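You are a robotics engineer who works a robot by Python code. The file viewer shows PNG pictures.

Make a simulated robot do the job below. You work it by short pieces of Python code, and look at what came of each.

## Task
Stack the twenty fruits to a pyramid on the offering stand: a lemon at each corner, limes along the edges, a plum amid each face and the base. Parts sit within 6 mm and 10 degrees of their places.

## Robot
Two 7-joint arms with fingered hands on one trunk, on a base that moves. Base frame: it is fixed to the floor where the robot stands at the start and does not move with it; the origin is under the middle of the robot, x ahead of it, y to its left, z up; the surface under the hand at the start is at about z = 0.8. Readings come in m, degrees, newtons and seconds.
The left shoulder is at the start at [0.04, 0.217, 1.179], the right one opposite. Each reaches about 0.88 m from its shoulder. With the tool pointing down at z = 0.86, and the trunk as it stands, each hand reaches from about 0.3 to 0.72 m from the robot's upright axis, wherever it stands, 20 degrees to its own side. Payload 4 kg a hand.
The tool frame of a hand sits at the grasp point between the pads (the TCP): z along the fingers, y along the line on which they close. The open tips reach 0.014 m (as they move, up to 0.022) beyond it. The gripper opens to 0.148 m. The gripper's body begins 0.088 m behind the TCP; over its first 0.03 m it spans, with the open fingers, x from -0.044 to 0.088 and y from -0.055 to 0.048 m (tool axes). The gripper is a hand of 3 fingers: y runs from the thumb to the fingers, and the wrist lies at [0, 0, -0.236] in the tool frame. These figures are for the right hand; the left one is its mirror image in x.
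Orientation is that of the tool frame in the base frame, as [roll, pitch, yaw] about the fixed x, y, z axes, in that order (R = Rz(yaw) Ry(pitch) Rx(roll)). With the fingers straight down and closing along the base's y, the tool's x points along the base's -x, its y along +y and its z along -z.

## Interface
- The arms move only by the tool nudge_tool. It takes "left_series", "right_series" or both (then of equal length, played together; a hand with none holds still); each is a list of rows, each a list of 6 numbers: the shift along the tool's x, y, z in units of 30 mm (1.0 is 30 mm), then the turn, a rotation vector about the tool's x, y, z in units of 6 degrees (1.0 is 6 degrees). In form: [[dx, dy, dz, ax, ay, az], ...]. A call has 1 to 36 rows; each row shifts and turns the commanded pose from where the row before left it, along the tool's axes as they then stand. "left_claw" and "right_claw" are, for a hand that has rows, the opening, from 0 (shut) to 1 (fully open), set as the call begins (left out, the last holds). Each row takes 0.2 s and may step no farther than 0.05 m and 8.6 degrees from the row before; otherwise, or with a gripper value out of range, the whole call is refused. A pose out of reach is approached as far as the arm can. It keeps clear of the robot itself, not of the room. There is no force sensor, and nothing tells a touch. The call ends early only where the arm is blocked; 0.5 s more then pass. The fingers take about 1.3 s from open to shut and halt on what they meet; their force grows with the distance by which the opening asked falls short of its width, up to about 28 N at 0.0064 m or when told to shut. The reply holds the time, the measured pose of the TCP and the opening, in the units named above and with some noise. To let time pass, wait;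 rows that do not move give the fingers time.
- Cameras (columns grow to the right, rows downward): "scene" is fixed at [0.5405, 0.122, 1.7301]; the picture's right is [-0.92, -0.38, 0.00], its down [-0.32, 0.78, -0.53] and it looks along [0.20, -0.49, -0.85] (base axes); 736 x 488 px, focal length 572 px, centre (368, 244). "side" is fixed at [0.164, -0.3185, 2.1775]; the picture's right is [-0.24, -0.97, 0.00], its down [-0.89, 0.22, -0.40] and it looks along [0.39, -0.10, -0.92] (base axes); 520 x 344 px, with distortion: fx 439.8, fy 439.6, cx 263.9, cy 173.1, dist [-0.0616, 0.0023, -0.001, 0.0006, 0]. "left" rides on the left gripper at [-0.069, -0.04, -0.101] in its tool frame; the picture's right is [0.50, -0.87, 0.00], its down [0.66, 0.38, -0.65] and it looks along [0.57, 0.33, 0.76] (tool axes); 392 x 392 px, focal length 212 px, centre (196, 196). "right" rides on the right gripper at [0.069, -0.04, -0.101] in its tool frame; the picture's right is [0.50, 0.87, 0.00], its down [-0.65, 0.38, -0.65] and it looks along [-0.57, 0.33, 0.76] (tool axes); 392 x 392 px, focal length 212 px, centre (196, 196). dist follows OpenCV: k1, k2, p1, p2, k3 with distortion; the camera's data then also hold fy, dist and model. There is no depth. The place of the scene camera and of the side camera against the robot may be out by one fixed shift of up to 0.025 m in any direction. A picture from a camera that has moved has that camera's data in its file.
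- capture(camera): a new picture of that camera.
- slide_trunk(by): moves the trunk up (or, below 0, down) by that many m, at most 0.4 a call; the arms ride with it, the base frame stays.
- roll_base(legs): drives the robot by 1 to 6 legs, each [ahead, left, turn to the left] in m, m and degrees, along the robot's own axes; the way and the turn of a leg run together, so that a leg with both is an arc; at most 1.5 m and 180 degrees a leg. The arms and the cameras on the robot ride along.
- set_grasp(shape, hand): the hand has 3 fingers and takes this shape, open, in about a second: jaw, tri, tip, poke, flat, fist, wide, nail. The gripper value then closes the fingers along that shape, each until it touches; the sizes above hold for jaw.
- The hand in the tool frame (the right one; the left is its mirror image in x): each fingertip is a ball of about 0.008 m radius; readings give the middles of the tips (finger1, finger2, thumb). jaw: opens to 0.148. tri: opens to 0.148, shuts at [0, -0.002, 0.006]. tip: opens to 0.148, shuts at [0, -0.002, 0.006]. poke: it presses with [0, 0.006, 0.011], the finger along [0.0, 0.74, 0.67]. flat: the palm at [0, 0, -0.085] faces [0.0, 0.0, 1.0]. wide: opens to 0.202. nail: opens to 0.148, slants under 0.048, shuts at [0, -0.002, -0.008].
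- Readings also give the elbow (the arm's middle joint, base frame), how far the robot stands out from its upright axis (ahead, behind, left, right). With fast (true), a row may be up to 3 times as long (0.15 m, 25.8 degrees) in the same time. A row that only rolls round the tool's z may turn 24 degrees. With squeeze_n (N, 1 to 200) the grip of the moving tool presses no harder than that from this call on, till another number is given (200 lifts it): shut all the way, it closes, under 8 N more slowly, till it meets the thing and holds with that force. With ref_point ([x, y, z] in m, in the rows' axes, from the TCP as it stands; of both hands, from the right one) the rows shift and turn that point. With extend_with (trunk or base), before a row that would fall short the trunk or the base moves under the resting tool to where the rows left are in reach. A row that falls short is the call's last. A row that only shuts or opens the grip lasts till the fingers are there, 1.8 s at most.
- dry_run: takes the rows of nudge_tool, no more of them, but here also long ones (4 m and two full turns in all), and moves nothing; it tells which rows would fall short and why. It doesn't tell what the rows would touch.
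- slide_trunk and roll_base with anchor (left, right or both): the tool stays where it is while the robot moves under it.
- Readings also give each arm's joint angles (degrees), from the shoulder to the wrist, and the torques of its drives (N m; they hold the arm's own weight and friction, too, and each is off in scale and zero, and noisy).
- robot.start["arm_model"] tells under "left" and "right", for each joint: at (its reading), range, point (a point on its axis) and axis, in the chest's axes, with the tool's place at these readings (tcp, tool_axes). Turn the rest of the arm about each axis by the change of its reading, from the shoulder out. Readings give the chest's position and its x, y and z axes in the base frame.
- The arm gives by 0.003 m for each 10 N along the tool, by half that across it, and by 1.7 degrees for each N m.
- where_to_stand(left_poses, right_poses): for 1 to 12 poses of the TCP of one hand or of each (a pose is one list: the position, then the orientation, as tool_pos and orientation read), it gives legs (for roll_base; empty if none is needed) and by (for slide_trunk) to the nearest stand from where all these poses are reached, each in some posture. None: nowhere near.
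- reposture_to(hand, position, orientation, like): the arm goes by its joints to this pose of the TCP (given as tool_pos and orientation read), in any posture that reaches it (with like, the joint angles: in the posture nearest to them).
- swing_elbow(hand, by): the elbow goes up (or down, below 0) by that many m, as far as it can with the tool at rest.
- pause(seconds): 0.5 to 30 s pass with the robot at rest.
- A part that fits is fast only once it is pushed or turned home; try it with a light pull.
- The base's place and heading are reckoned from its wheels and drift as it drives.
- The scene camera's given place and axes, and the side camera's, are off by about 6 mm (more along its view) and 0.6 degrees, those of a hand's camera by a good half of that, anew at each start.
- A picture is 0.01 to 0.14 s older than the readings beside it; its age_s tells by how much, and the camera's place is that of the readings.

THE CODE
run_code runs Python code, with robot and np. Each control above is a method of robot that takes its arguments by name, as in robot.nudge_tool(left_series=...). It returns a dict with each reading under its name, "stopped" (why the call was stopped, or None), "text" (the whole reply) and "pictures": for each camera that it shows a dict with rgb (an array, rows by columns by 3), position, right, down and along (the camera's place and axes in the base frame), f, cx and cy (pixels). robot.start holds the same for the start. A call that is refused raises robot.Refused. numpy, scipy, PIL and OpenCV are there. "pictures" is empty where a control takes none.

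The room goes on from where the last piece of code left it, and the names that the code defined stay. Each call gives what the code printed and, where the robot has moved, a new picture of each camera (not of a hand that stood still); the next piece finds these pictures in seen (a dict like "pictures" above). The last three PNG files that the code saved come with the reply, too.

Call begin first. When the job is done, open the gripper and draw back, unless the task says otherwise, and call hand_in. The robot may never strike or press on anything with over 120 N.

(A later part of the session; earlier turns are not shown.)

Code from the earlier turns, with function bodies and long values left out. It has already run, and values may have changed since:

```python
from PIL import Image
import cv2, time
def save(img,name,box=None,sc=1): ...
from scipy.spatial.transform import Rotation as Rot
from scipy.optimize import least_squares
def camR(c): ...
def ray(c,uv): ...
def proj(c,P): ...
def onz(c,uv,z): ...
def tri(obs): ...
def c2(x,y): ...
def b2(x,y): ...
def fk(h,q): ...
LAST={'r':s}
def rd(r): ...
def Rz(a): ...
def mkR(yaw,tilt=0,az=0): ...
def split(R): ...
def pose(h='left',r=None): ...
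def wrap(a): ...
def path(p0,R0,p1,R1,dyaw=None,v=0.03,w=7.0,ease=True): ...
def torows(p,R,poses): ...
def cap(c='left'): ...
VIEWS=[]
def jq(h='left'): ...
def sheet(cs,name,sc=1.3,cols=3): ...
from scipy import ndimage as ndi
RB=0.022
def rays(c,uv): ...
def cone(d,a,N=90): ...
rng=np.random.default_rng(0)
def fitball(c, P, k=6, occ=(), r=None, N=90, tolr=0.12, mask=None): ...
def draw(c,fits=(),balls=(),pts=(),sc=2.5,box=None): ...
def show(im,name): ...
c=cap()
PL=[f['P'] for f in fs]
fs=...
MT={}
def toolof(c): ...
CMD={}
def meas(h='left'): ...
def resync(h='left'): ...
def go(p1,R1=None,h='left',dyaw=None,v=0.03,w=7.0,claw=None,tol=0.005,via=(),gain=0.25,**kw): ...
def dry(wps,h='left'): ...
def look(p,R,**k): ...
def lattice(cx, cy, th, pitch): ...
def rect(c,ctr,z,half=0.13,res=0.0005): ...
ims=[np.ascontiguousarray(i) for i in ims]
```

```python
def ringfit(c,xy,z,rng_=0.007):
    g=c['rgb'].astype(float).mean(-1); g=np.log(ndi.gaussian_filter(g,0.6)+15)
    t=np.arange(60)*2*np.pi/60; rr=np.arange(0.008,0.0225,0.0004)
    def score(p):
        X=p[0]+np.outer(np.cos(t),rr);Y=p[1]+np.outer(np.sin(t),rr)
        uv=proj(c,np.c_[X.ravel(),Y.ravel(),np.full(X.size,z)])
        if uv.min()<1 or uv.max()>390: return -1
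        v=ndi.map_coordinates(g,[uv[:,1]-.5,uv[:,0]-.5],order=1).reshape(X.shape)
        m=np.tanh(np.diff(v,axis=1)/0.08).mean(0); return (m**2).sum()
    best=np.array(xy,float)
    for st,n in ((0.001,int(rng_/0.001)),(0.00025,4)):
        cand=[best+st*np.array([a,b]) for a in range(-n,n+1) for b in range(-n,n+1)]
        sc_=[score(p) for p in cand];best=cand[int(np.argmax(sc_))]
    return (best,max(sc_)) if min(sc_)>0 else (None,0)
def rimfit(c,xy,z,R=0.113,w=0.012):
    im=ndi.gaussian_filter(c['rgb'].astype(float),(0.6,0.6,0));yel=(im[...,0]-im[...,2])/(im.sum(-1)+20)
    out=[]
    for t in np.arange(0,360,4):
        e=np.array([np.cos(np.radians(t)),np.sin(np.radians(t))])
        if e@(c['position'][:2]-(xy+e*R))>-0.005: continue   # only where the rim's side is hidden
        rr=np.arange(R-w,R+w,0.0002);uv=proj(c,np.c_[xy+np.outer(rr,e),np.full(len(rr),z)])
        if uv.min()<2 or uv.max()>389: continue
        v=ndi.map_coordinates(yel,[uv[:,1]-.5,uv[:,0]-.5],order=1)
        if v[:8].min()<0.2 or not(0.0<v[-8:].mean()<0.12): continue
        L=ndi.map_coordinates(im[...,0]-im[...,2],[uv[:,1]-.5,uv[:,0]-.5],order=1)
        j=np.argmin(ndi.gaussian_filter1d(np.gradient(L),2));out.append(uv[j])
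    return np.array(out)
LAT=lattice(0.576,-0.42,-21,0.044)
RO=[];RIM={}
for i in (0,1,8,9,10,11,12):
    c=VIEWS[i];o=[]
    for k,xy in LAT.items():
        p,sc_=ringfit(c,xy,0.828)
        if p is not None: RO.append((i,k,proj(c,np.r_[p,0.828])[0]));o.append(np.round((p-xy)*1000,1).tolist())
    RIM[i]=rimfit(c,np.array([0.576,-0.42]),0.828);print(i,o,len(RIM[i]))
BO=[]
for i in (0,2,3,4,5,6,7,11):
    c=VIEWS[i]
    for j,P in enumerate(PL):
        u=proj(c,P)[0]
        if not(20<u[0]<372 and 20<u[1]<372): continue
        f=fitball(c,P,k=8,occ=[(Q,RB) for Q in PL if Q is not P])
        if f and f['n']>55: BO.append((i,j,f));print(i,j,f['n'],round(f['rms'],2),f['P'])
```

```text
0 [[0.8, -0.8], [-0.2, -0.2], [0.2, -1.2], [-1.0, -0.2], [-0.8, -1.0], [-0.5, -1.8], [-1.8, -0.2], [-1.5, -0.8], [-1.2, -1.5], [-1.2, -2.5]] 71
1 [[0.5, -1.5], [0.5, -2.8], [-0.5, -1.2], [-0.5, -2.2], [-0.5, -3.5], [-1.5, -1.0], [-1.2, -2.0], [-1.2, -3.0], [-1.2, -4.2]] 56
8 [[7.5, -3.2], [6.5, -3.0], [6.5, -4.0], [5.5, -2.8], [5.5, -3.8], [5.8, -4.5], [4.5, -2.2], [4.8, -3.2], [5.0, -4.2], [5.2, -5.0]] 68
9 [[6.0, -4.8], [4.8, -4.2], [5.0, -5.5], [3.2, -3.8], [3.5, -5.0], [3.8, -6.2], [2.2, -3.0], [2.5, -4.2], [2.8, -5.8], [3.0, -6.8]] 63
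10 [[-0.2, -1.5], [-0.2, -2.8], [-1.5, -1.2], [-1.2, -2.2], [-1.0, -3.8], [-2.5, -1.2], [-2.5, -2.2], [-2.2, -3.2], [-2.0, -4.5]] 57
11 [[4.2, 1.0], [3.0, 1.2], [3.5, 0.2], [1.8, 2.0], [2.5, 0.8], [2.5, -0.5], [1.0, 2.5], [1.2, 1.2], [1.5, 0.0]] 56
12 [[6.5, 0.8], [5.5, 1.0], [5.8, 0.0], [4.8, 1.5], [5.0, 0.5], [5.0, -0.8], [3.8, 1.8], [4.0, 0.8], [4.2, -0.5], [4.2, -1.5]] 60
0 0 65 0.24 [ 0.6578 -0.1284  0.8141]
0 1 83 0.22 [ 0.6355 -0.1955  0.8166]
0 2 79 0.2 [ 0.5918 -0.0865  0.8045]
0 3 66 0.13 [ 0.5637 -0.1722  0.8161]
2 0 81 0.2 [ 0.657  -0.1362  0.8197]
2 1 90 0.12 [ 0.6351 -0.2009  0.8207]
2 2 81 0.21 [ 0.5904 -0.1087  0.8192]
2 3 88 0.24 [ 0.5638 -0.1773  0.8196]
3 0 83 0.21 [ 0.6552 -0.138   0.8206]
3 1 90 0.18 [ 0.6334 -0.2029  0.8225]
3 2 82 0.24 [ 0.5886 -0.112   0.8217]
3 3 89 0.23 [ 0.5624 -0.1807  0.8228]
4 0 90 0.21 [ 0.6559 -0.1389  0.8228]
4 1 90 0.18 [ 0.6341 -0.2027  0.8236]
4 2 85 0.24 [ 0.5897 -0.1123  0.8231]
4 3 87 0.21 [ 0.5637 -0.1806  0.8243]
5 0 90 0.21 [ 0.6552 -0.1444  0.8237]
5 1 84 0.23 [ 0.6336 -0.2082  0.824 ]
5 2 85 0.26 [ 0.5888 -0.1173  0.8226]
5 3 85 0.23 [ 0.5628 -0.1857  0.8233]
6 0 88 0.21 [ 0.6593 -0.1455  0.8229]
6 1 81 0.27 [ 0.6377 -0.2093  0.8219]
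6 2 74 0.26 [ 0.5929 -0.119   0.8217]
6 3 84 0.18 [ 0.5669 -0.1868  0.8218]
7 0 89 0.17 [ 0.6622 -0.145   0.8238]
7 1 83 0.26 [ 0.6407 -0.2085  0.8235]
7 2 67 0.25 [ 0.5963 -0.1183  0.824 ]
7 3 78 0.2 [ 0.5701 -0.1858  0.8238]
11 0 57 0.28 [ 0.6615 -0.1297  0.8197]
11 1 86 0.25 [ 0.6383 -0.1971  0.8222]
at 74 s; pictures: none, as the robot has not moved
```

```python
def corr(c,x):
    c2=dict(c); R=camR(c)
    c2['position']=c['position']+R.T@x[:3]
    R2=Rot.from_rotvec(x[3:6]).as_matrix()@R
    c2['right'],c2['down'],c2['along']=R2; return c2
nv=len(VIEWS)
def resid(x):
    cal=x[:6];rb=x[6];P=x[7:19].reshape(4,3);cx,cy,th,pit,zr,Rp,zp=x[19:26];pv=x[26:].reshape(nv,6)
    cs=[corr(corr(c,cal),pv[i]) for i,c in enumerate(VIEWS)]
    L=lattice(cx,cy,th,pit);o=[]
    for i,k,uv in RO: o+=list((proj(cs[i],np.r_[L[k],zr])[0]-uv)/0.4)
    for i,j,f in BO:
        c=cs[i];v=P[j]-c['position'];D=np.linalg.norm(v)
        o+=list((proj(c,P[j])[0]-f['cuv'])/0.2);o.append((np.arcsin(rb/D)-f['a'])*212/0.2)
    for i,uv in RIM.items():
        d=rays(cs[i],uv);Q=cs[i]['position']+d*((zp-cs[i]['position'][2])/d[:,2])[:,None]
        o+=list((np.linalg.norm(Q[:,:2]-[cx,cy],axis=1)-Rp)/0.001)
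    o+=list(pv[:,:3].ravel()/0.0005)+list(pv[:,3:].ravel()/np.radians(0.08))
    o+=list(cal[:3]/0.005)+list(cal[3:]/np.radians(0.5))
    return np.array(o)
x0=np.r_[np.zeros(6),0.022,np.ravel(PL),0.576,-0.42,-21,0.044,0.828,0.113,0.826,np.zeros(nv*6)]
sol=least_squares(resid,x0,loss='soft_l1',x_scale='jac');x=sol.x
sg=np.sqrt(np.diag(np.linalg.inv(sol.jac.T@sol.jac)))
print('rms',np.sqrt((sol.fun**2).mean()));print('cal',x[:3],np.degrees(x[3:6]),'+-',sg[:3],np.degrees(sg[3:6]));print('rb',x[6],sg[6]);print(x[7:19].reshape(4,3));print(np.round(x[19:26],5),sg[19:26]);print(x[26:].reshape(nv,6)*[1000,1000,1000,57,57,57])
print(camR(VIEWS[0])@toolof(VIEWS[0])[1], 'offset in tool',MT['left'][1].T@x[:3])
```

```text
rms 0.5313163738677964
cal [-0.002  -0.0013 -0.0015] [ 0.3717  0.2557 -0.0041] +- [0.0003 0.0035 0.004 ] [0.0963 0.0919 0.1006]
rb 0.02149716105981434 8.451159585483756e-05
[[ 0.6585 -0.1432  0.8281]
 [ 0.6372 -0.2055  0.828 ]
 [ 0.594  -0.117   0.828 ]
 [ 0.5679 -0.1833  0.8278]]
[  0.5785  -0.4217 -20.4148   0.0444   0.8314   0.1143   0.8264] [0.0003 0.0003 0.1316 0.0002 0.0054 0.0007 0.0054]
[[-0.0788  0.1477 -0.3685  0.0868 -0.0054  0.0513]
 [ 0.7669 -0.3993 -0.3152 -0.0226 -0.0212  0.02  ]
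 [ 0.2379  0.0836  0.0653  0.0027 -0.0351  0.0092]
 [-0.859   0.055   0.3826 -0.0016  0.0801  0.0039]
 [ 0.088  -0.749  -0.2541 -0.0425 -0.0168  0.0106]
 [-0.1742 -0.2805  0.3084 -0.0153  0.0061  0.0179]
 [ 0.2424  0.9032 -0.2118  0.0403 -0.0001 -0.0261]
 [-0.2648 -0.398  -0.1347 -0.0293  0.0228  0.0097]
 [-0.0803 -0.1964 -0.1402 -0.0218 -0.0114  0.0109]
 [-0.116   0.3291  1.3537 -0.0085  0.0047 -0.0267]
 [-0.3334 -0.0724 -0.0091  0.0072  0.0107 -0.0604]
 [ 0.6572  0.2544  0.4168  0.0124  0.0051 -0.0232]
 [ 0.0233  0.3914 -0.1878  0.0247 -0.0133 -0.0036]]
[[ 0.5    -0.8659  0.    ]
 [ 0.6552  0.3782 -0.654 ]
 [ 0.5664  0.327   0.7565]] offset in tool [-0.0027  0.0007 -0.0003]
at 74 s; pictures: none, as the robot has not moved
```

```python
W=[([0.56,-0.41,0.93],mkR(-150,25,-20)),([0.58,-0.42,0.92],mkR(-150,25,160)),([0.58,-0.41,0.92],mkR(-100,25,-110)),([0.57,-0.43,0.93],mkR(-70,25,70)),([0.58,-0.42,0.93],mkR(0,25,160)),([0.58,-0.42,0.92],mkR(0,25,-20))]
print(dry(W))
n0=len(VIEWS)
for p,R in W: look(p,R)
sheet(VIEWS[n0:],'a.png',1.0,3)
```

```text
every row is in reach
left fingertips at the last pose, as now bent (base frame): [[0.649, -0.377, 0.938], [0.519, -0.381, 0.882], [0.58, -0.501, 0.928]]
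13 [ 0.0001 -0.0004  0.0009] [93.5, 15.1, -133.4, 122.9, -152.2, 90.5, -89.7] [0.6725, -0.3108, 1.3201]
14 [0.0006 0.0009 0.0004] [84.3, 34.1, -116.2, 88.4, -86.5, 72.6, -160.1] [0.7451, -0.2154, 1.2773]
15 [0.0015 0.0012 0.0003] [74.9, 51.0, -109.2, 121.2, -143.9, 54.8, -63.1] [0.7709, -0.1085, 1.2458]
16 [-0.0009 -0.0001 -0.001 ] [86.3, 14.7, -118.3, 86.5, -115.4, 101.3, -63.3] [0.6665, -0.3164, 1.2844]
17 [-0.0013  0.0007 -0.001 ] [72.6, 37.1, -94.8, 89.0, -104.8, 89.8, -11.4] [0.7451, -0.1902, 1.226]
18 [0.     0.0003 0.0003] [81.6, 24.4, -119.2, 118.6, -162.8, 103.3, 40.9] [0.7071, -0.2634, 1.2615]
at 92 s; pictures: scene, left, side, a.png
```

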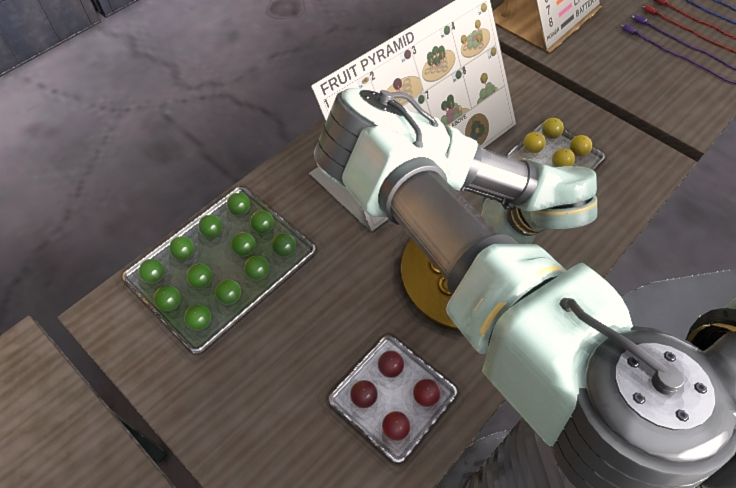

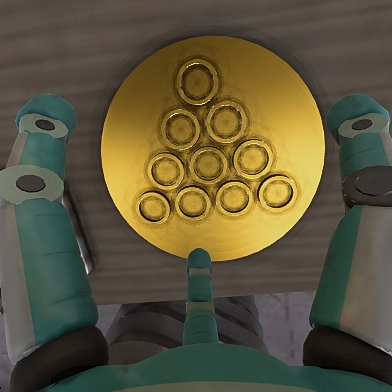

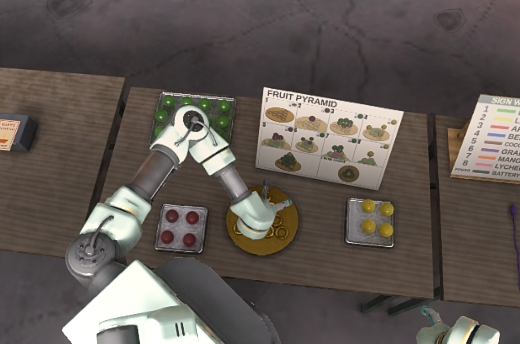

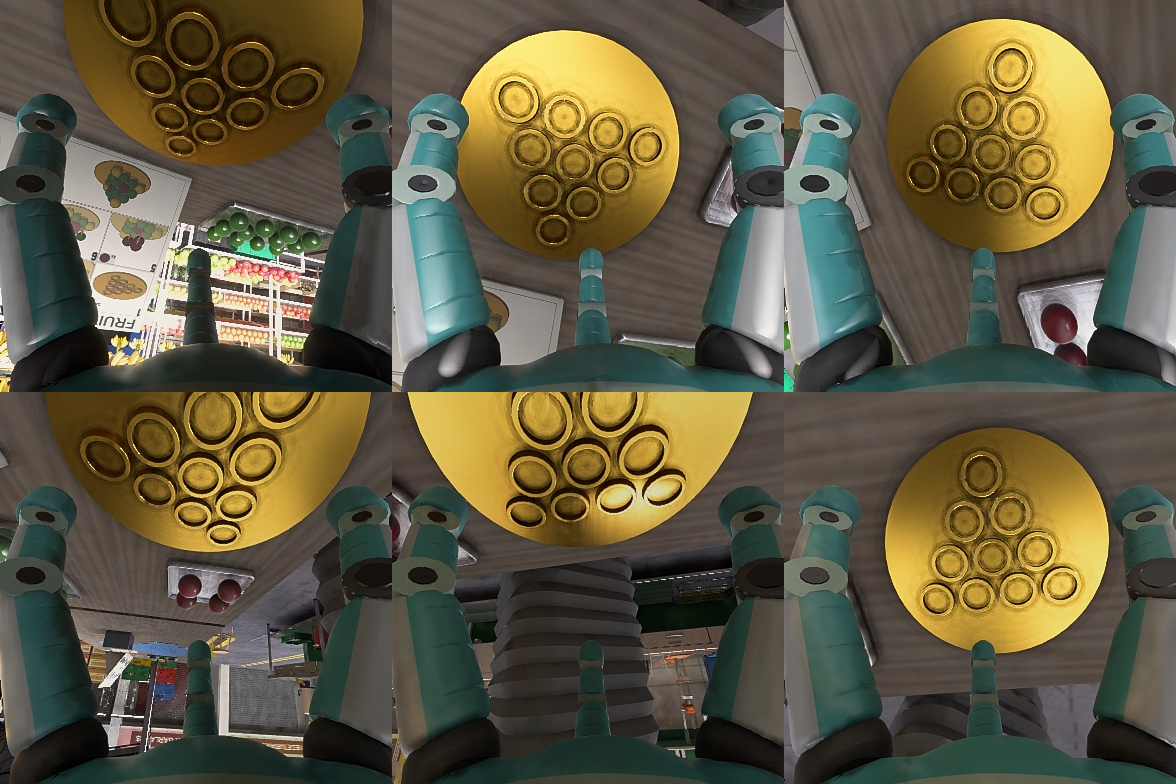

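```python
CAL=x[:6].copy();LAT=lattice(*x[19:23]);PL=list(x[7:19].reshape(4,3))
for i in range(n0,len(VIEWS)):
    c=corr(VIEWS[i],CAL);o=[]
    for k,xy in LAT.items():
        p,sc_=ringfit(c,xy,0.8314,0.004)
        if p is not None: RO.append((i,k,proj(c,np.r_[p,0.8314])[0]));o.append(np.round((p-xy)*1000,1).tolist())
    RIM[i]=rimfit(c,x[19:21],0.8264);print(i,o,len(RIM[i]))
    for j,P in enumerate(PL):
        u=proj(c,P)[0]
        if not(20<u[0]<372 and 20<u[1]<372) or (P-c['position'])@c['along']<0: continue
        f=fitball(c,P,k=5,occ=[(Q,RB) for Q in PL if Q is not P])
        if f and f['n']>60: BO.append((i,j,f));print(i,j,f['n'],round(f['rms'],2),f['P'])
nv=len(VIEWS)
x0=np.r_[x[:26],np.zeros(nv*6)]
sol=least_squares(resid,x0,loss='soft_l1',x_scale='jac');x=sol.x
sg=np.sqrt(np.diag(np.linalg.inv(sol.jac.T@sol.jac)))
print('rms',np.sqrt((sol.fun**2).mean()));print('cal',x[:3],np.degrees(x[3:6]),'+-',sg[:3],np.degrees(sg[3:6]));print('rb',x[6],sg[6]);print(x[7:19].reshape(4,3));print([round(float(a),5) for a in x[19:26]],sg[19:26]);print(np.std(x[26:].reshape(nv,6)*[1000,1000,1000,57,57,57],0))
print('offset in tool',MT['left'][1].T@x[:3])
CAL=x[:6].copy();LAT=lattice(*x[19:23]);PL=list(x[7:19].reshape(4,3));STAND=x[19:26].copy()
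```

```text
13 [[0.8, -1.0], [0.5, -1.0], [0.2, -1.0], [0.2, -0.8], [0.0, -0.8], [-0.2, -0.8], [0.0, -0.8], [0.0, -0.8], [-0.2, -0.8]] 57
14 [[1.2, -0.8], [1.5, -0.5], [1.5, -0.5], [1.5, -0.2], [1.5, -0.5], [1.2, -0.8], [1.5, -0.5], [1.5, -0.2], [1.2, -0.5], [1.2, -0.8]] 74
15 [[0.2, 1.8], [0.5, 1.8], [0.5, 1.5], [0.5, 1.8], [0.8, 1.8], [0.5, 1.5], [0.5, 1.8], [0.5, 2.0], [0.5, 1.5], [0.8, 1.8]] 77
15 1 87 0.21 [ 0.6397 -0.1995  0.8233]
16 [[-2.0, -1.2], [-2.0, -1.5], [-1.8, -1.2], [-1.8, -1.5], [-1.5, -1.5], [-1.8, -1.5], [-1.5, -1.5], [-1.2, -1.5]] 57
16 1 88 0.24 [ 0.6367 -0.2014  0.8259]
16 3 79 0.28 [ 0.5662 -0.1822  0.8277]
17 [[0.0, -1.2], [0.0, -1.0], [0.0, -1.0], [0.2, -1.5], [0.0, -1.0], [0.2, -1.0], [0.2, -1.0]] 51
18 [[-0.5, -0.8], [-0.2, -0.8], [0.0, -0.8], [-0.5, -0.5], [-0.5, -0.5], [-0.5, -0.8], [-0.2, -0.8], [-0.5, -0.8], [-0.5, -0.8], [0.0, -0.8]] 84
rms 0.5273953658243433
cal [-0.0022 -0.0022 -0.0009] [0.293  0.2108 0.0764] +- [0.0003 0.0005 0.0008] [0.0734 0.073  0.074 ]
rb 0.021579389344551912 7.165314133374215e-05
[[ 0.6584 -0.143   0.8263]
 [ 0.6371 -0.2055  0.8263]
 [ 0.5936 -0.1168  0.8263]
 [ 0.5676 -0.1834  0.8261]]
[0.57859, -0.42196, -20.32982, 0.04466, 0.82917, 0.11506, 0.82377] [0.0002 0.0002 0.0991 0.0002 0.0008 0.0005 0.0008]
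[0.4466 0.4549 0.4526 0.0417 0.0389 0.0329]
offset in tool [-0.003   0.0008  0.0007]
at 92 s; pictures: none, as the robot has not moved
```

```python
go([0.60,-0.40,0.95],mkR(-50))
def claw(v,h='left',n=1,**kw):
    r=rd(robot.nudge_tool(**{h+'_series':[[0]*6]*n,h+'_claw':v},**kw)); return r
cs=[]
for v in (0.5,0.4,0.35,0.3,0.25):
    r=claw(v);r=rd(robot.pause(seconds=0.5));print(v,r['time'],r['left_gripper_width'],r['left_fingertips']);cs.append(cap())
for sh in ('tri','tip','nail'):
    r=rd(robot.set_grasp(shape=sh,hand='left'));r=claw(0.3);r=rd(robot.pause(seconds=0.5));print(sh,r['time'],r['left_gripper_width'],r['left_fingertips']);cs.append(cap())
r=rd(robot.set_grasp(shape='jaw',hand='left'));r=claw(0.3)
sheet(cs,'a.png',1.0,4)
save(cap('scene')['rgb'],'b.png',(380,130,620,330),5)
```

```text
0.5 97.2 0.0726 [[-0.0395, 0.0219, 0.0067], [0.0378, 0.0217, 0.0059], [0.0003, -0.0445, 0.006]]
0.4 98.8 0.0577 [[-0.0321, 0.0185, 0.0056], [0.0321, 0.019, 0.006], [-0.0008, -0.0365, 0.0058]]
0.35 100.0 0.0509 [[-0.0286, 0.0171, 0.0055], [0.0293, 0.0168, 0.0061], [-0.0001, -0.0336, 0.0056]]
0.3 101.5 0.0435 [[-0.0266, 0.015, 0.0062], [0.0263, 0.0148, 0.0061], [-0.0001, -0.0293, 0.0055]]
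0.25 102.9 0.0368 [[-0.0234, 0.013, 0.0061], [0.0218, 0.0128, 0.0057], [-0.0001, -0.0263, 0.0057]]
tri 107.1 0.0433 [[-0.0265, 0.0158, 0.0061], [0.0262, 0.015, 0.0053], [0.0004, -0.0304, 0.0066]]
tip 111.3 0.0446 [[-0.0254, 0.015, 0.0056], [0.0251, 0.0155, 0.0068], [0.0004, -0.0299, 0.0061]]
nail 115.5 0.0469 [[-0.0257, 0.0147, -0.0077], [0.027, 0.0153, -0.008], [0.0003, -0.0298, -0.0083]]
at 119 s; pictures: scene, left, side, a.png, b.png
```

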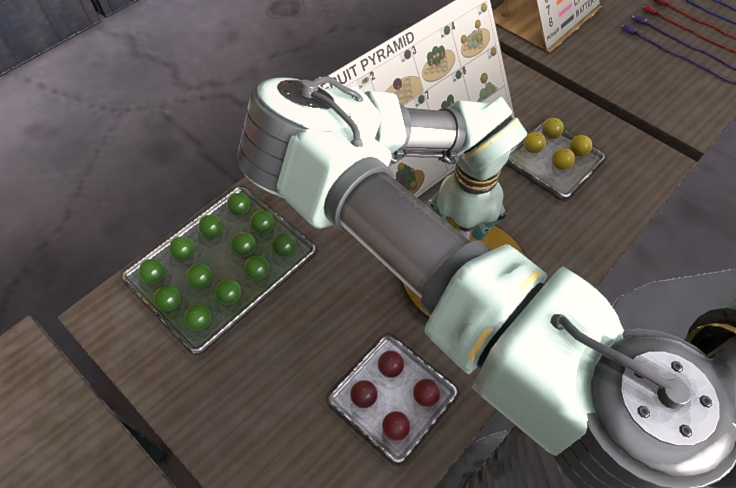

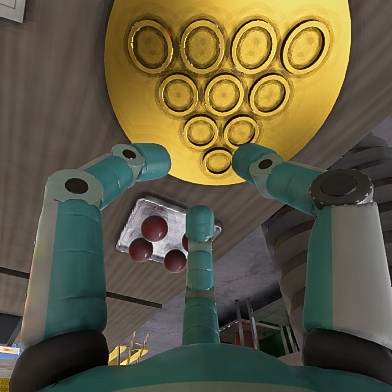

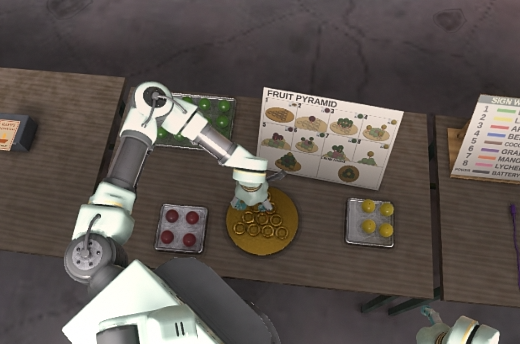

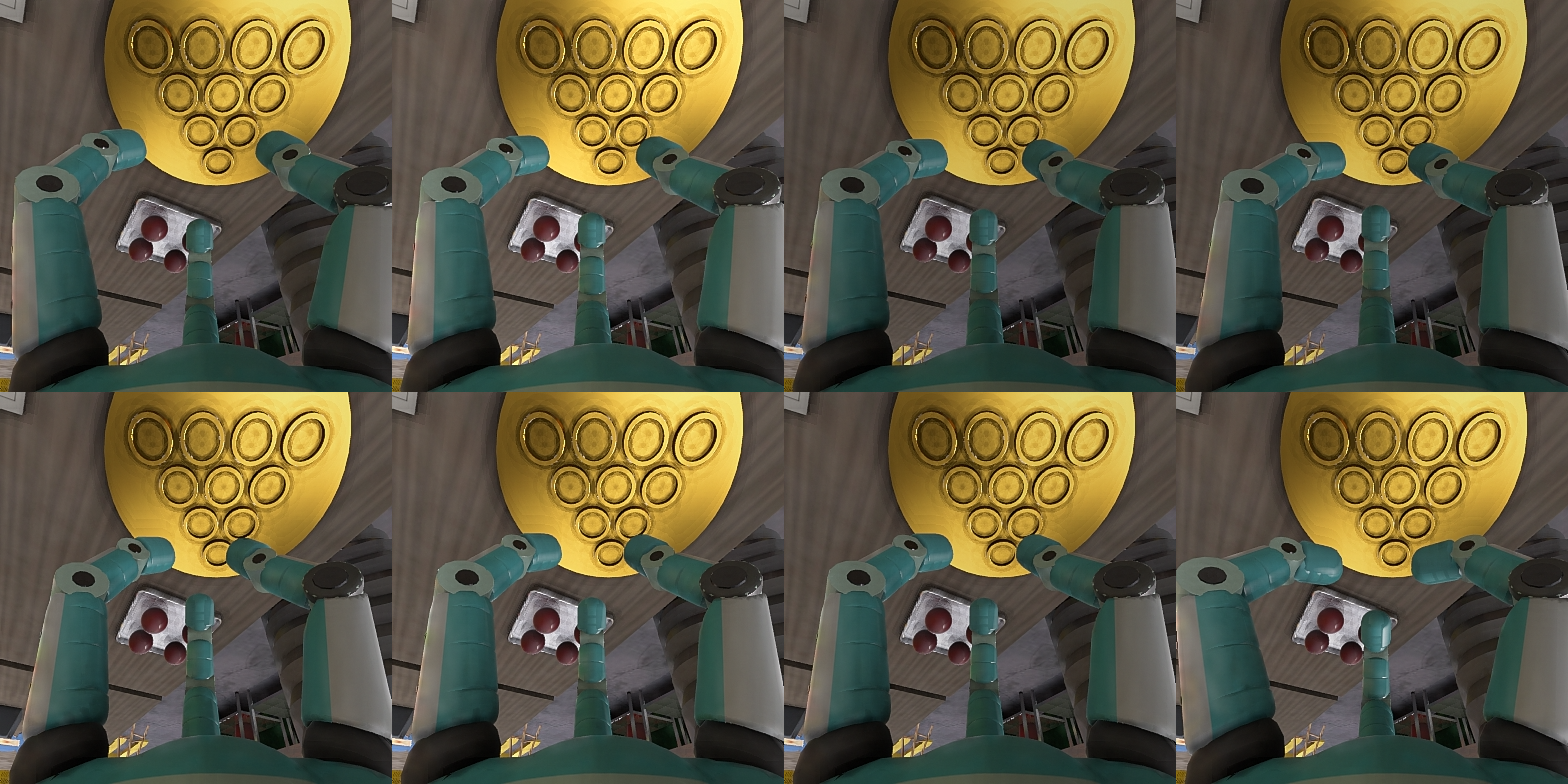

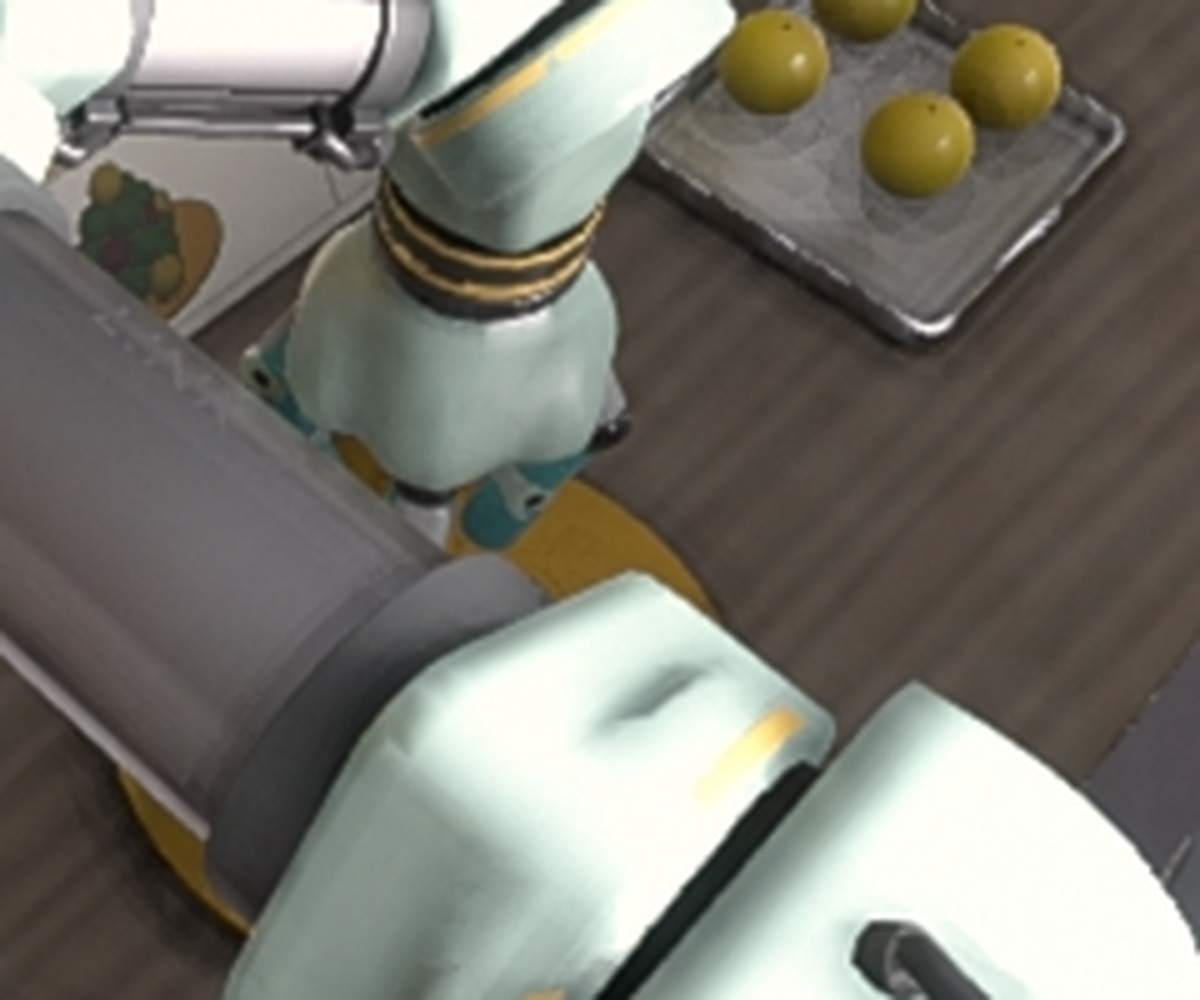

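```python
def tcam(c):
    c2=corr(c,CAL);p,R=toolof(c);o=dict(c2);o['position']=R.T@(c2['position']-p)
    o['right'],o['down'],o['along']=camR(c2)@R;return o
tc=tcam(cs[3]);print(tc['position'],camR(tc))
FD={'f1':np.array([-0.866,0.5,0]),'f2':np.array([0.866,0.5,0]),'th':np.array([0,-1.,0])}
def joint(uv,f,off):
    n=np.cross([0,0,1.],FD[f]);n*=np.sign(n@tc['position']);d=ray(tc,uv);P=tc['position']+d*(off-n@tc['position'])/(n@d);return np.array([P@FD[f],P[2]])
for off in (0.008,0.010,0.012):
    print(off,'th',joint((342,187),'th',off),joint((265,164),'th',off),'f1',joint((76,186),'f1',off),joint((129,154),'f1',off))
im=cv2.resize(cs[3]['rgb'],None,fx=4,fy=4,interpolation=cv2.INTER_CUBIC)
for f in FD:
    P=FD[f]*0.030+[0,0,0.006];v=P-tc['position'];D=np.linalg.norm(v)
    for u in proj(tc,tc['position']+cone(v/D,np.arcsin(0.008/D),48)[:,0]): cv2.circle(im,(int(u[0]*4),int(u[1]*4)),1,(255,0,255),-1)
show(im[400:1300],'a.png')
```

```text
[-0.0718 -0.0389 -0.0998] [[ 0.5012 -0.8653  0.0037]
 [ 0.6529  0.3754 -0.6578]
 [ 0.568   0.3321  0.7531]]
0.008 th [ 0.0591 -0.0433] [ 0.0396 -0.0137] f1 [ 0.0565 -0.0413] [ 0.0451 -0.0092]
0.01 th [ 0.0585 -0.0451] [ 0.0396 -0.0163] f1 [ 0.056  -0.0432] [ 0.0451 -0.0121]
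0.012 th [ 0.0579 -0.0469] [ 0.0396 -0.019 ] f1 [ 0.0556 -0.0451] [ 0.045  -0.0151]
at 119 s; pictures: a.png
```

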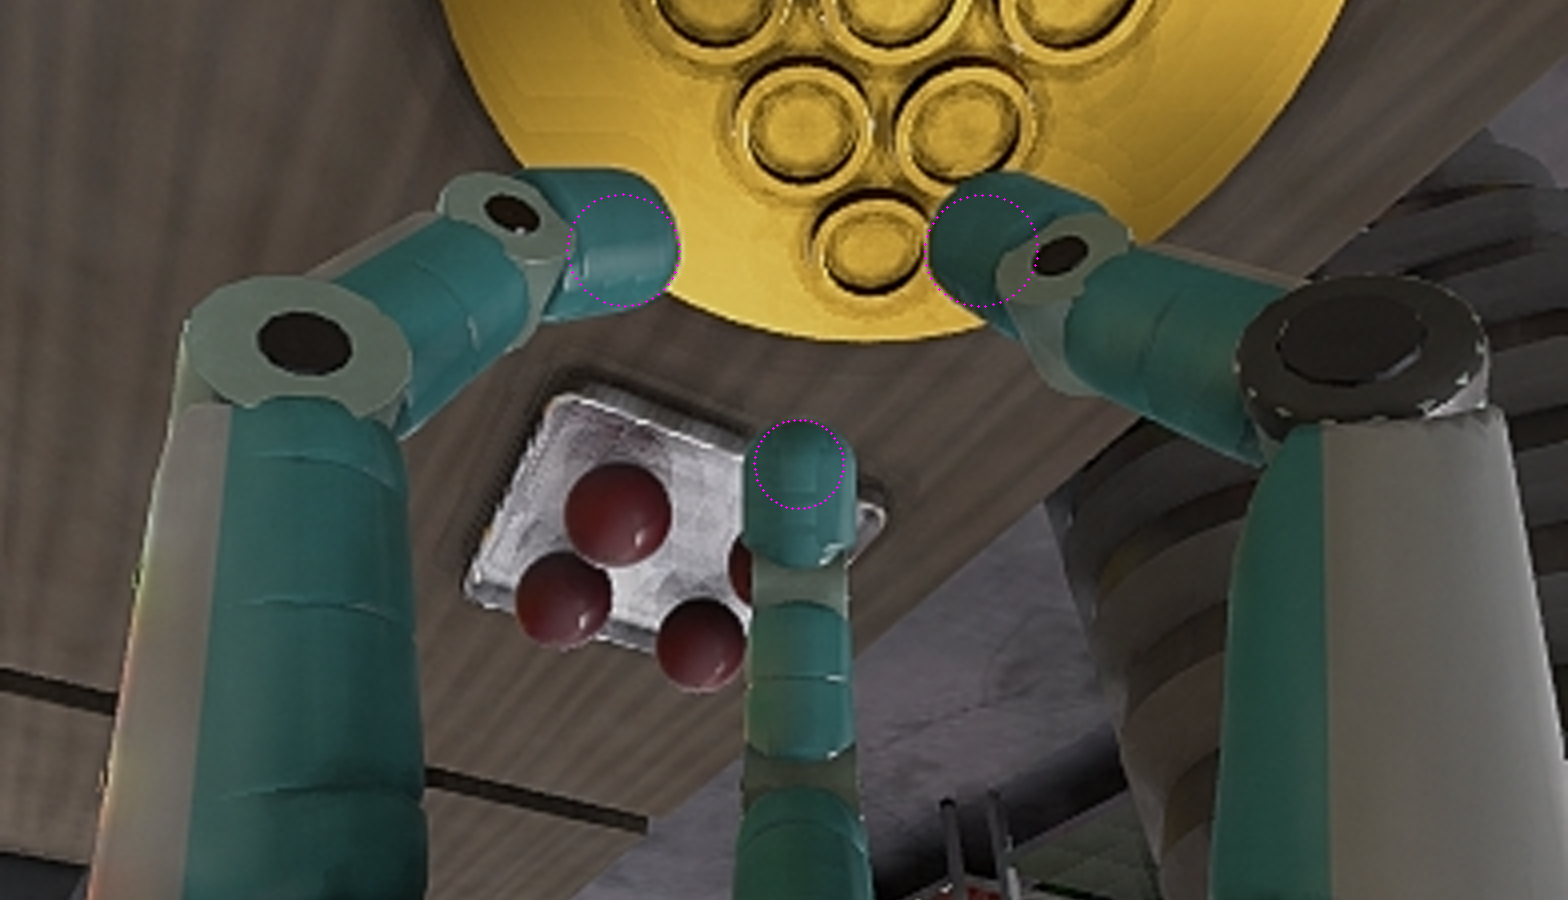

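```python
RB=0.02165; RT=0.022
def handpts(width):
    r=width/2+0.008; out=[]
    for f,d in FD.items():
        nodes=[(r,0.006,0.008),(r+0.0012,0.0042,0.0098),(r+0.012,-0.012,0.0105),(0.058+(r-0.03)*0.35,-0.043,0.012),(0.045,-0.09,0.012)]
        for a,b in zip(nodes[:-1],nodes[1:]):
            for t in np.linspace(0,1,5):
                q=np.array(a)*(1-t)+np.array(b)*t; out.append(np.r_[d*q[0]+[0,0,q[1]],q[2]])
    out.append([-0.072,-0.040,-0.105,0.02])
    return np.array(out)
def clear(p,R,width,balls):
    H=handpts(width);Q=p+H[:,:3]@R.T
    if len(balls)==0: return 1.
    return (np.linalg.norm(Q[:,None]-np.array(balls)[None],axis=2)-H[:,3:4]-RT).min()
def lowest(p,R,width):
    H=handpts(width);return ((p+H[:,:3]@R.T)[:,2]-H[:,3]).min()
def ccap():
    c=cap('left');c2=corr(c,CAL);c2['tp'],c2['tR']=toolof(c);return c2
def fingermask(c,width):
    m=np.zeros((392,392),np.uint8);H=handpts(width)[:-1];Q=c['tp']+H[:,:3]@c['tR'].T
    for q,r,k in zip(Q,H[:,3],np.arange(len(H))//20):
        z=(q-c['position'])@c['along']
        if z<0.02: continue
        u=proj(c,q)[0];D=np.linalg.norm(q-c['position'])
        cv2.circle(m,(int(u[0]),int(u[1])),int(212*r/z*(D/z)**0.5+1),1,-1)
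    return m
GZ=0.012
def intool(c,P): return c['tR'].T@(P-c['tp'])
P=PL[1];oth=[PL[0],PL[2],PL[3]]
for yaw in range(-120,1,15):
    R=mkR(yaw);print(yaw,round(clear(P-R@[0,0,GZ],R,0.056,oth),4),end='; ')
R=mkR(-50)
go(P-R@[0,0,GZ]+[0,0,0.05],R,claw=0.38,via=[([0.63,-0.25,0.93],R)])
c=ccap();f=fitball(c,P,k=6,mask=fingermask(c,0.056));print(f['P'],P,f['n'],f['rms'])
P=(P+f['P'])/2
go(P-R@[0,0,GZ],R,v=0.012)
c=ccap();f=fitball(c,P,k=6,mask=fingermask(c,0.056));print(f['P'],intool(c,f['P']),f['n'],f['rms'])
show(draw(c,[f],sc=3),'a.png')
```

```text
-120 0.0041; -105 0.002; -90 -0.002; -75 -0.0036; -60 0.001; -45 0.0094; -30 0.0189; -15 0.0112; 0 0.0041; [ 0.6361 -0.206   0.8256] [ 0.6371 -0.2055  0.8263] 89 0.20684050819097338
[ 0.6364 -0.2055  0.8256] [0.0008 0.0004 0.0119] 65 0.22907705609288967
at 125 s; pictures: scene, left, side, a.png
```

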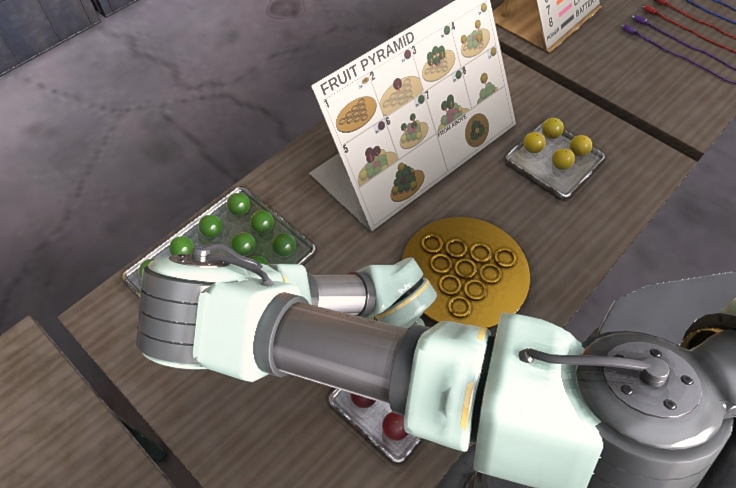

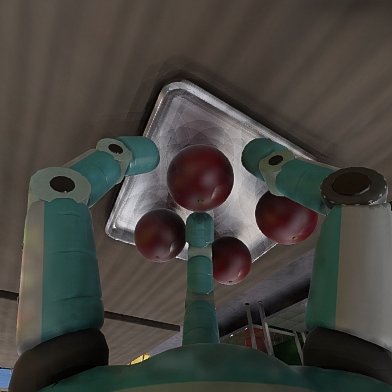

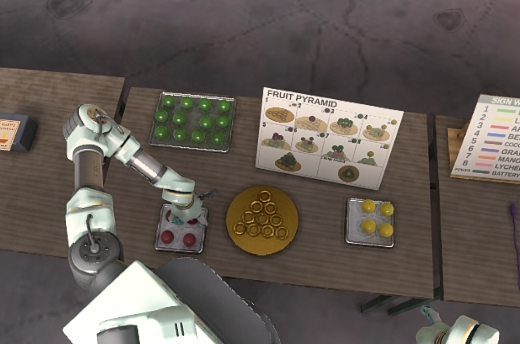

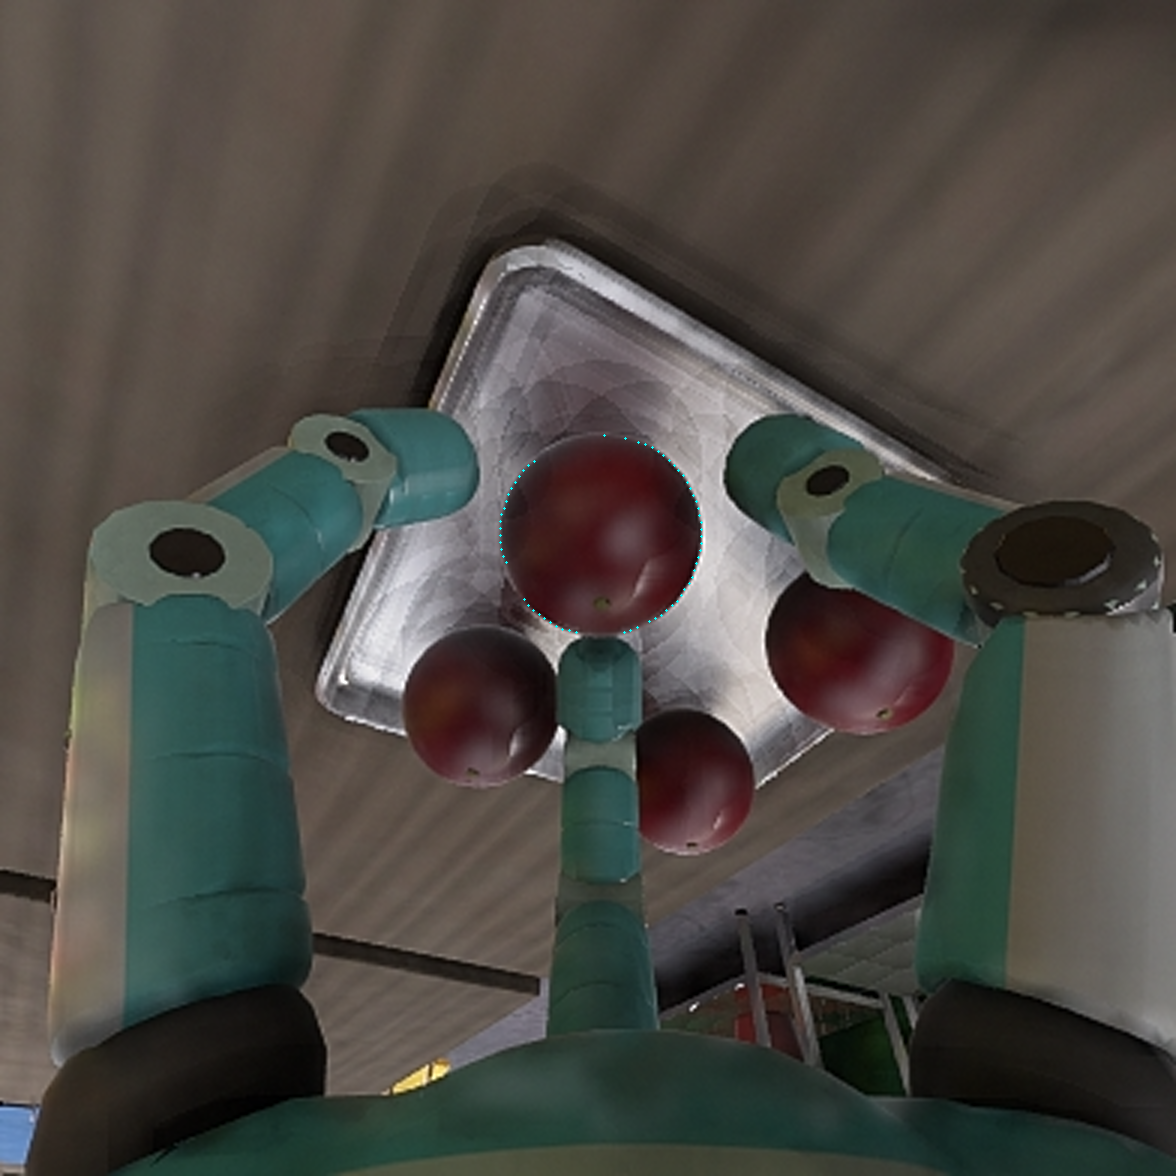

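```python
def held(g=None,k=6):
    c=ccap();g=np.array([0,0,GZ]) if g is None else g
    f=fitball(c,c['tp']+c['tR']@g,k=k,mask=fingermask(c,0.043),tolr=0.08)
    return c,f,(intool(c,f['P']) if f else None)
r=claw(0.0,squeeze_n=7);print(r['time'],r['left_gripper_width'],r['left_fingertips'])
c1,f1,g=held();print(g,f1['n'])
r=rd(robot.pause(seconds=1));print(r['time'],r['left_gripper_width'],r['left_fingertips'])
c2_,f2,g=held();print(g,f2['n'])
go(CMD['left'][0]+[0,0,0.012],v=0.006);r=LAST['r'];print(r['time'],r['left_gripper_width'],r['left_fingertips'])
c3,f3,g=held();print(g,f3['n'])
r=rd(robot.pause(seconds=3));print(r['time'],r['left_gripper_width'],r['left_fingertips'])
c4,f4,g=held();print(g,f4['n'])
BOX=(120,105,280,265)
sheet([draw(a,[b],sc=4,box=BOX) for a,b in ((c1,f1),(c2_,f2),(c3,f3),(c4,f4))],'a.png',1,2)
```

```text
126.0 0.0416 [[-0.0238, 0.0126, 0.0049], [0.024, 0.014, 0.0053], [-0.0011, -0.0272, 0.0053]]
[0.0005 0.0002 0.0129] 57
127.0 0.0415 [[-0.0238, 0.0126, 0.0049], [0.024, 0.014, 0.0053], [-0.0011, -0.0272, 0.0053]]
[0.0005 0.0001 0.0129] 53
128.3 0.0415 [[-0.0238, 0.0126, 0.0049], [0.024, 0.014, 0.0053], [-0.0011, -0.0272, 0.0053]]
[-0.0003 -0.0001  0.0119] 55
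131.3 0.0415 [[-0.0238, 0.0126, 0.0049], [0.0228, 0.0129, 0.0048], [-0.0011, -0.0272, 0.0053]]
[-0.0003 -0.0003  0.0118] 55
at 131 s; pictures: scene, left, side, a.png
```

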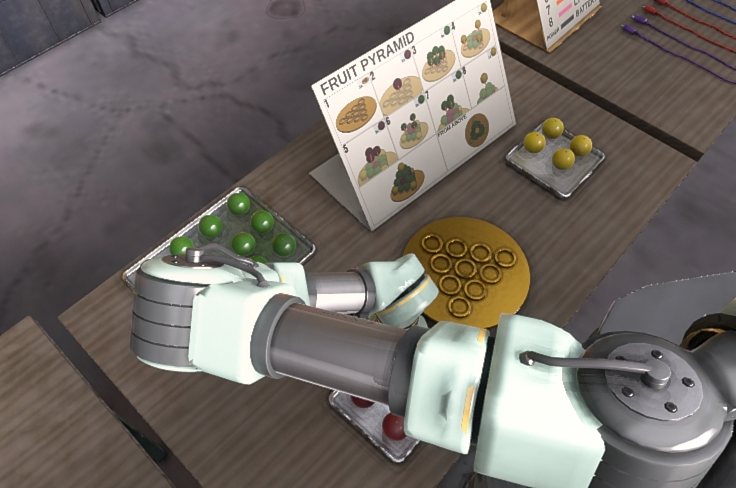

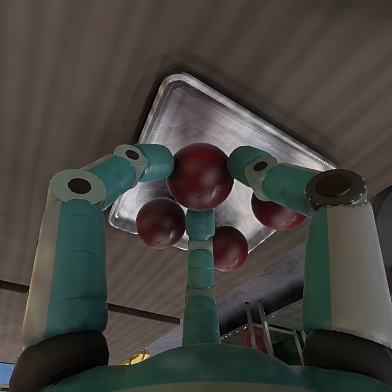

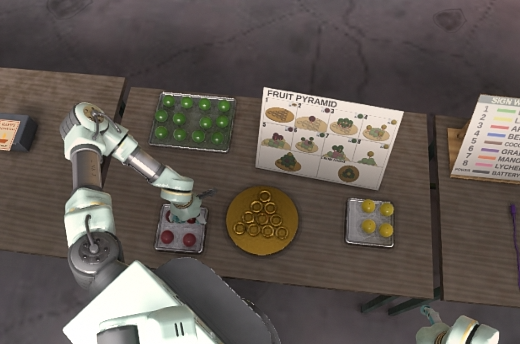

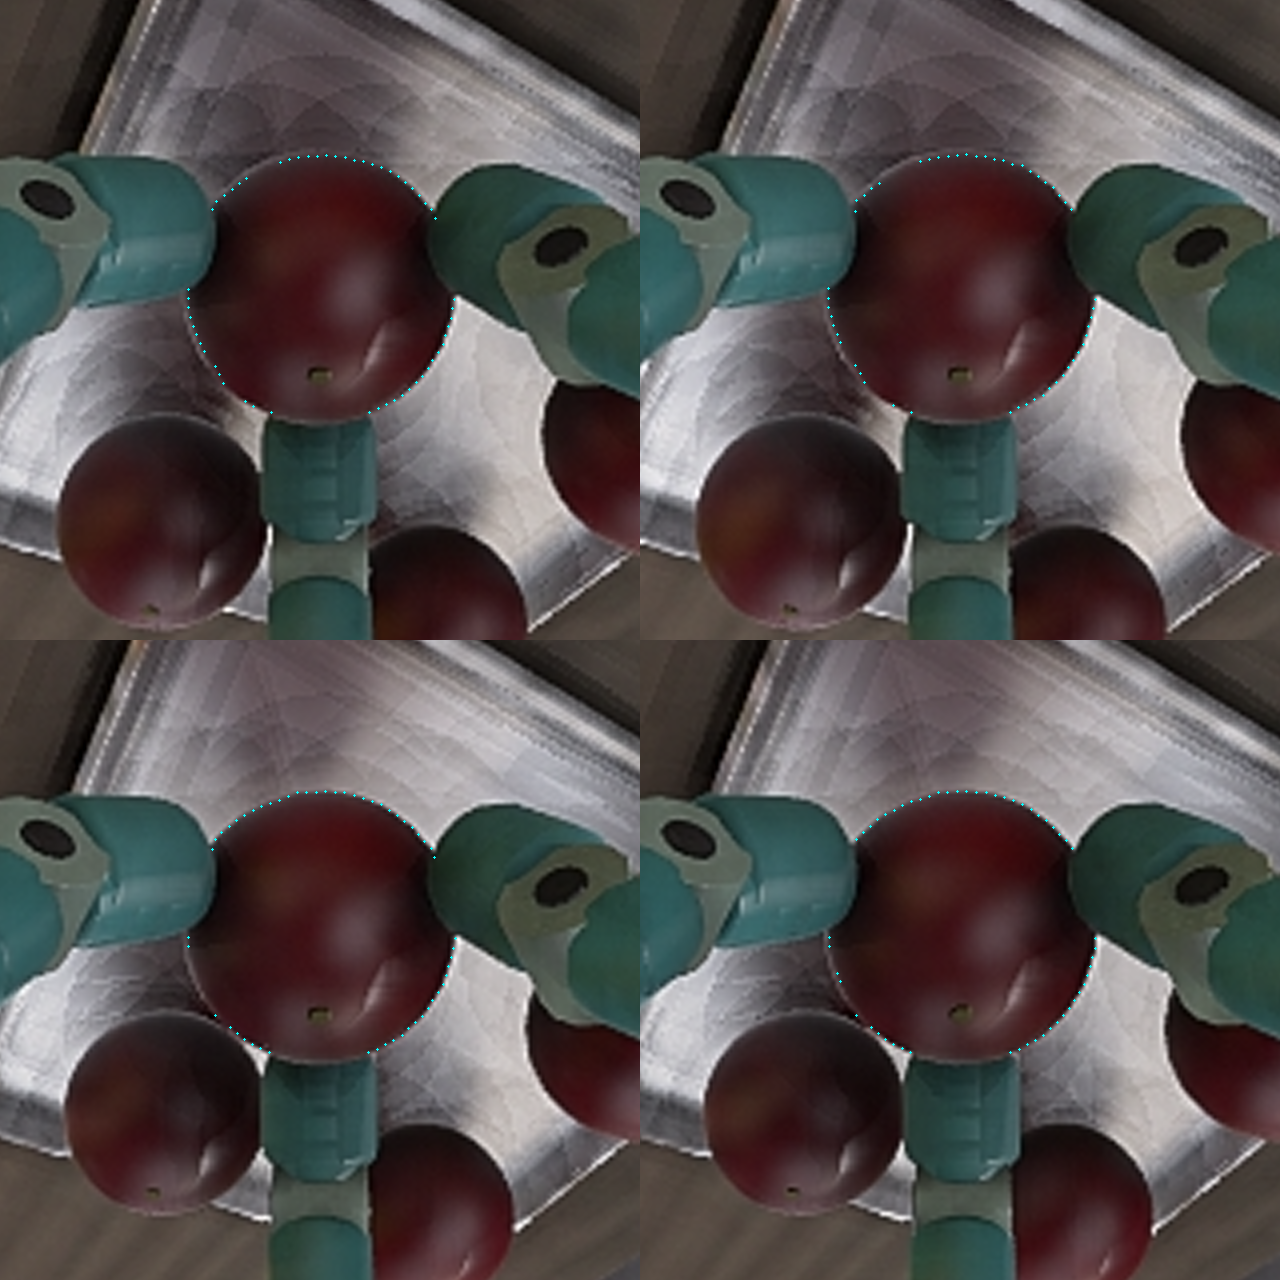

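```python
G=g.copy()
T=np.r_[LAT[(2,1)],0.848]
R=CMD['left'][1]
go(T-R@G+[0,0,0.02],R,via=[(CMD['left'][0]+[0,0,0.06],R),(T-R@G+[0,0,0.06],R)])
c,f,g=held();print(g,f['P'],T)
for k in [(3,0),(3,1),(2,0),(2,2),(1,0),(1,1),(3,2)]:
    p,sc_=ringfit(c,LAT[k],STAND[4],0.003)
    if p is not None: print(k,np.round((p-LAT[k])*1000,1),round(sc_,2))
go(T-R@G+[0,0,0.004],R,v=0.008)
c,f,g=held();print(g,f['P']-T)
go(T-R@G,R,v=0.008)
c,f,g=held();print(g,f['P']-T)
show(draw(c,[f],pts=[np.r_[LAT[k],STAND[4]] for k in LAT],sc=3),'a.png')
```

```text
[-0.001  -0.0004  0.0113] [ 0.578  -0.4211  0.8681] [ 0.5786 -0.422   0.848 ]
(3, 0) [-1.2 -2.5] 0.86
(3, 1) [ 4.  -1.2] 0.75
(2, 0) [-3.  -3.2] 1.31
(2, 2) [0.5 0.2] 8.91
(1, 0) [ 0.5 -0.8] 2.47
(1, 1) [0.5 0.2] 8.89
(3, 2) [ 0.5 -0.3] 3.57
[-0.0009 -0.0003  0.0114] [0.0021 0.0006 0.0046]
[-0.0009 -0.0004  0.0113] [ 0.002  -0.0003  0.0012]
at 138 s; pictures: scene, left, side, a.png
```

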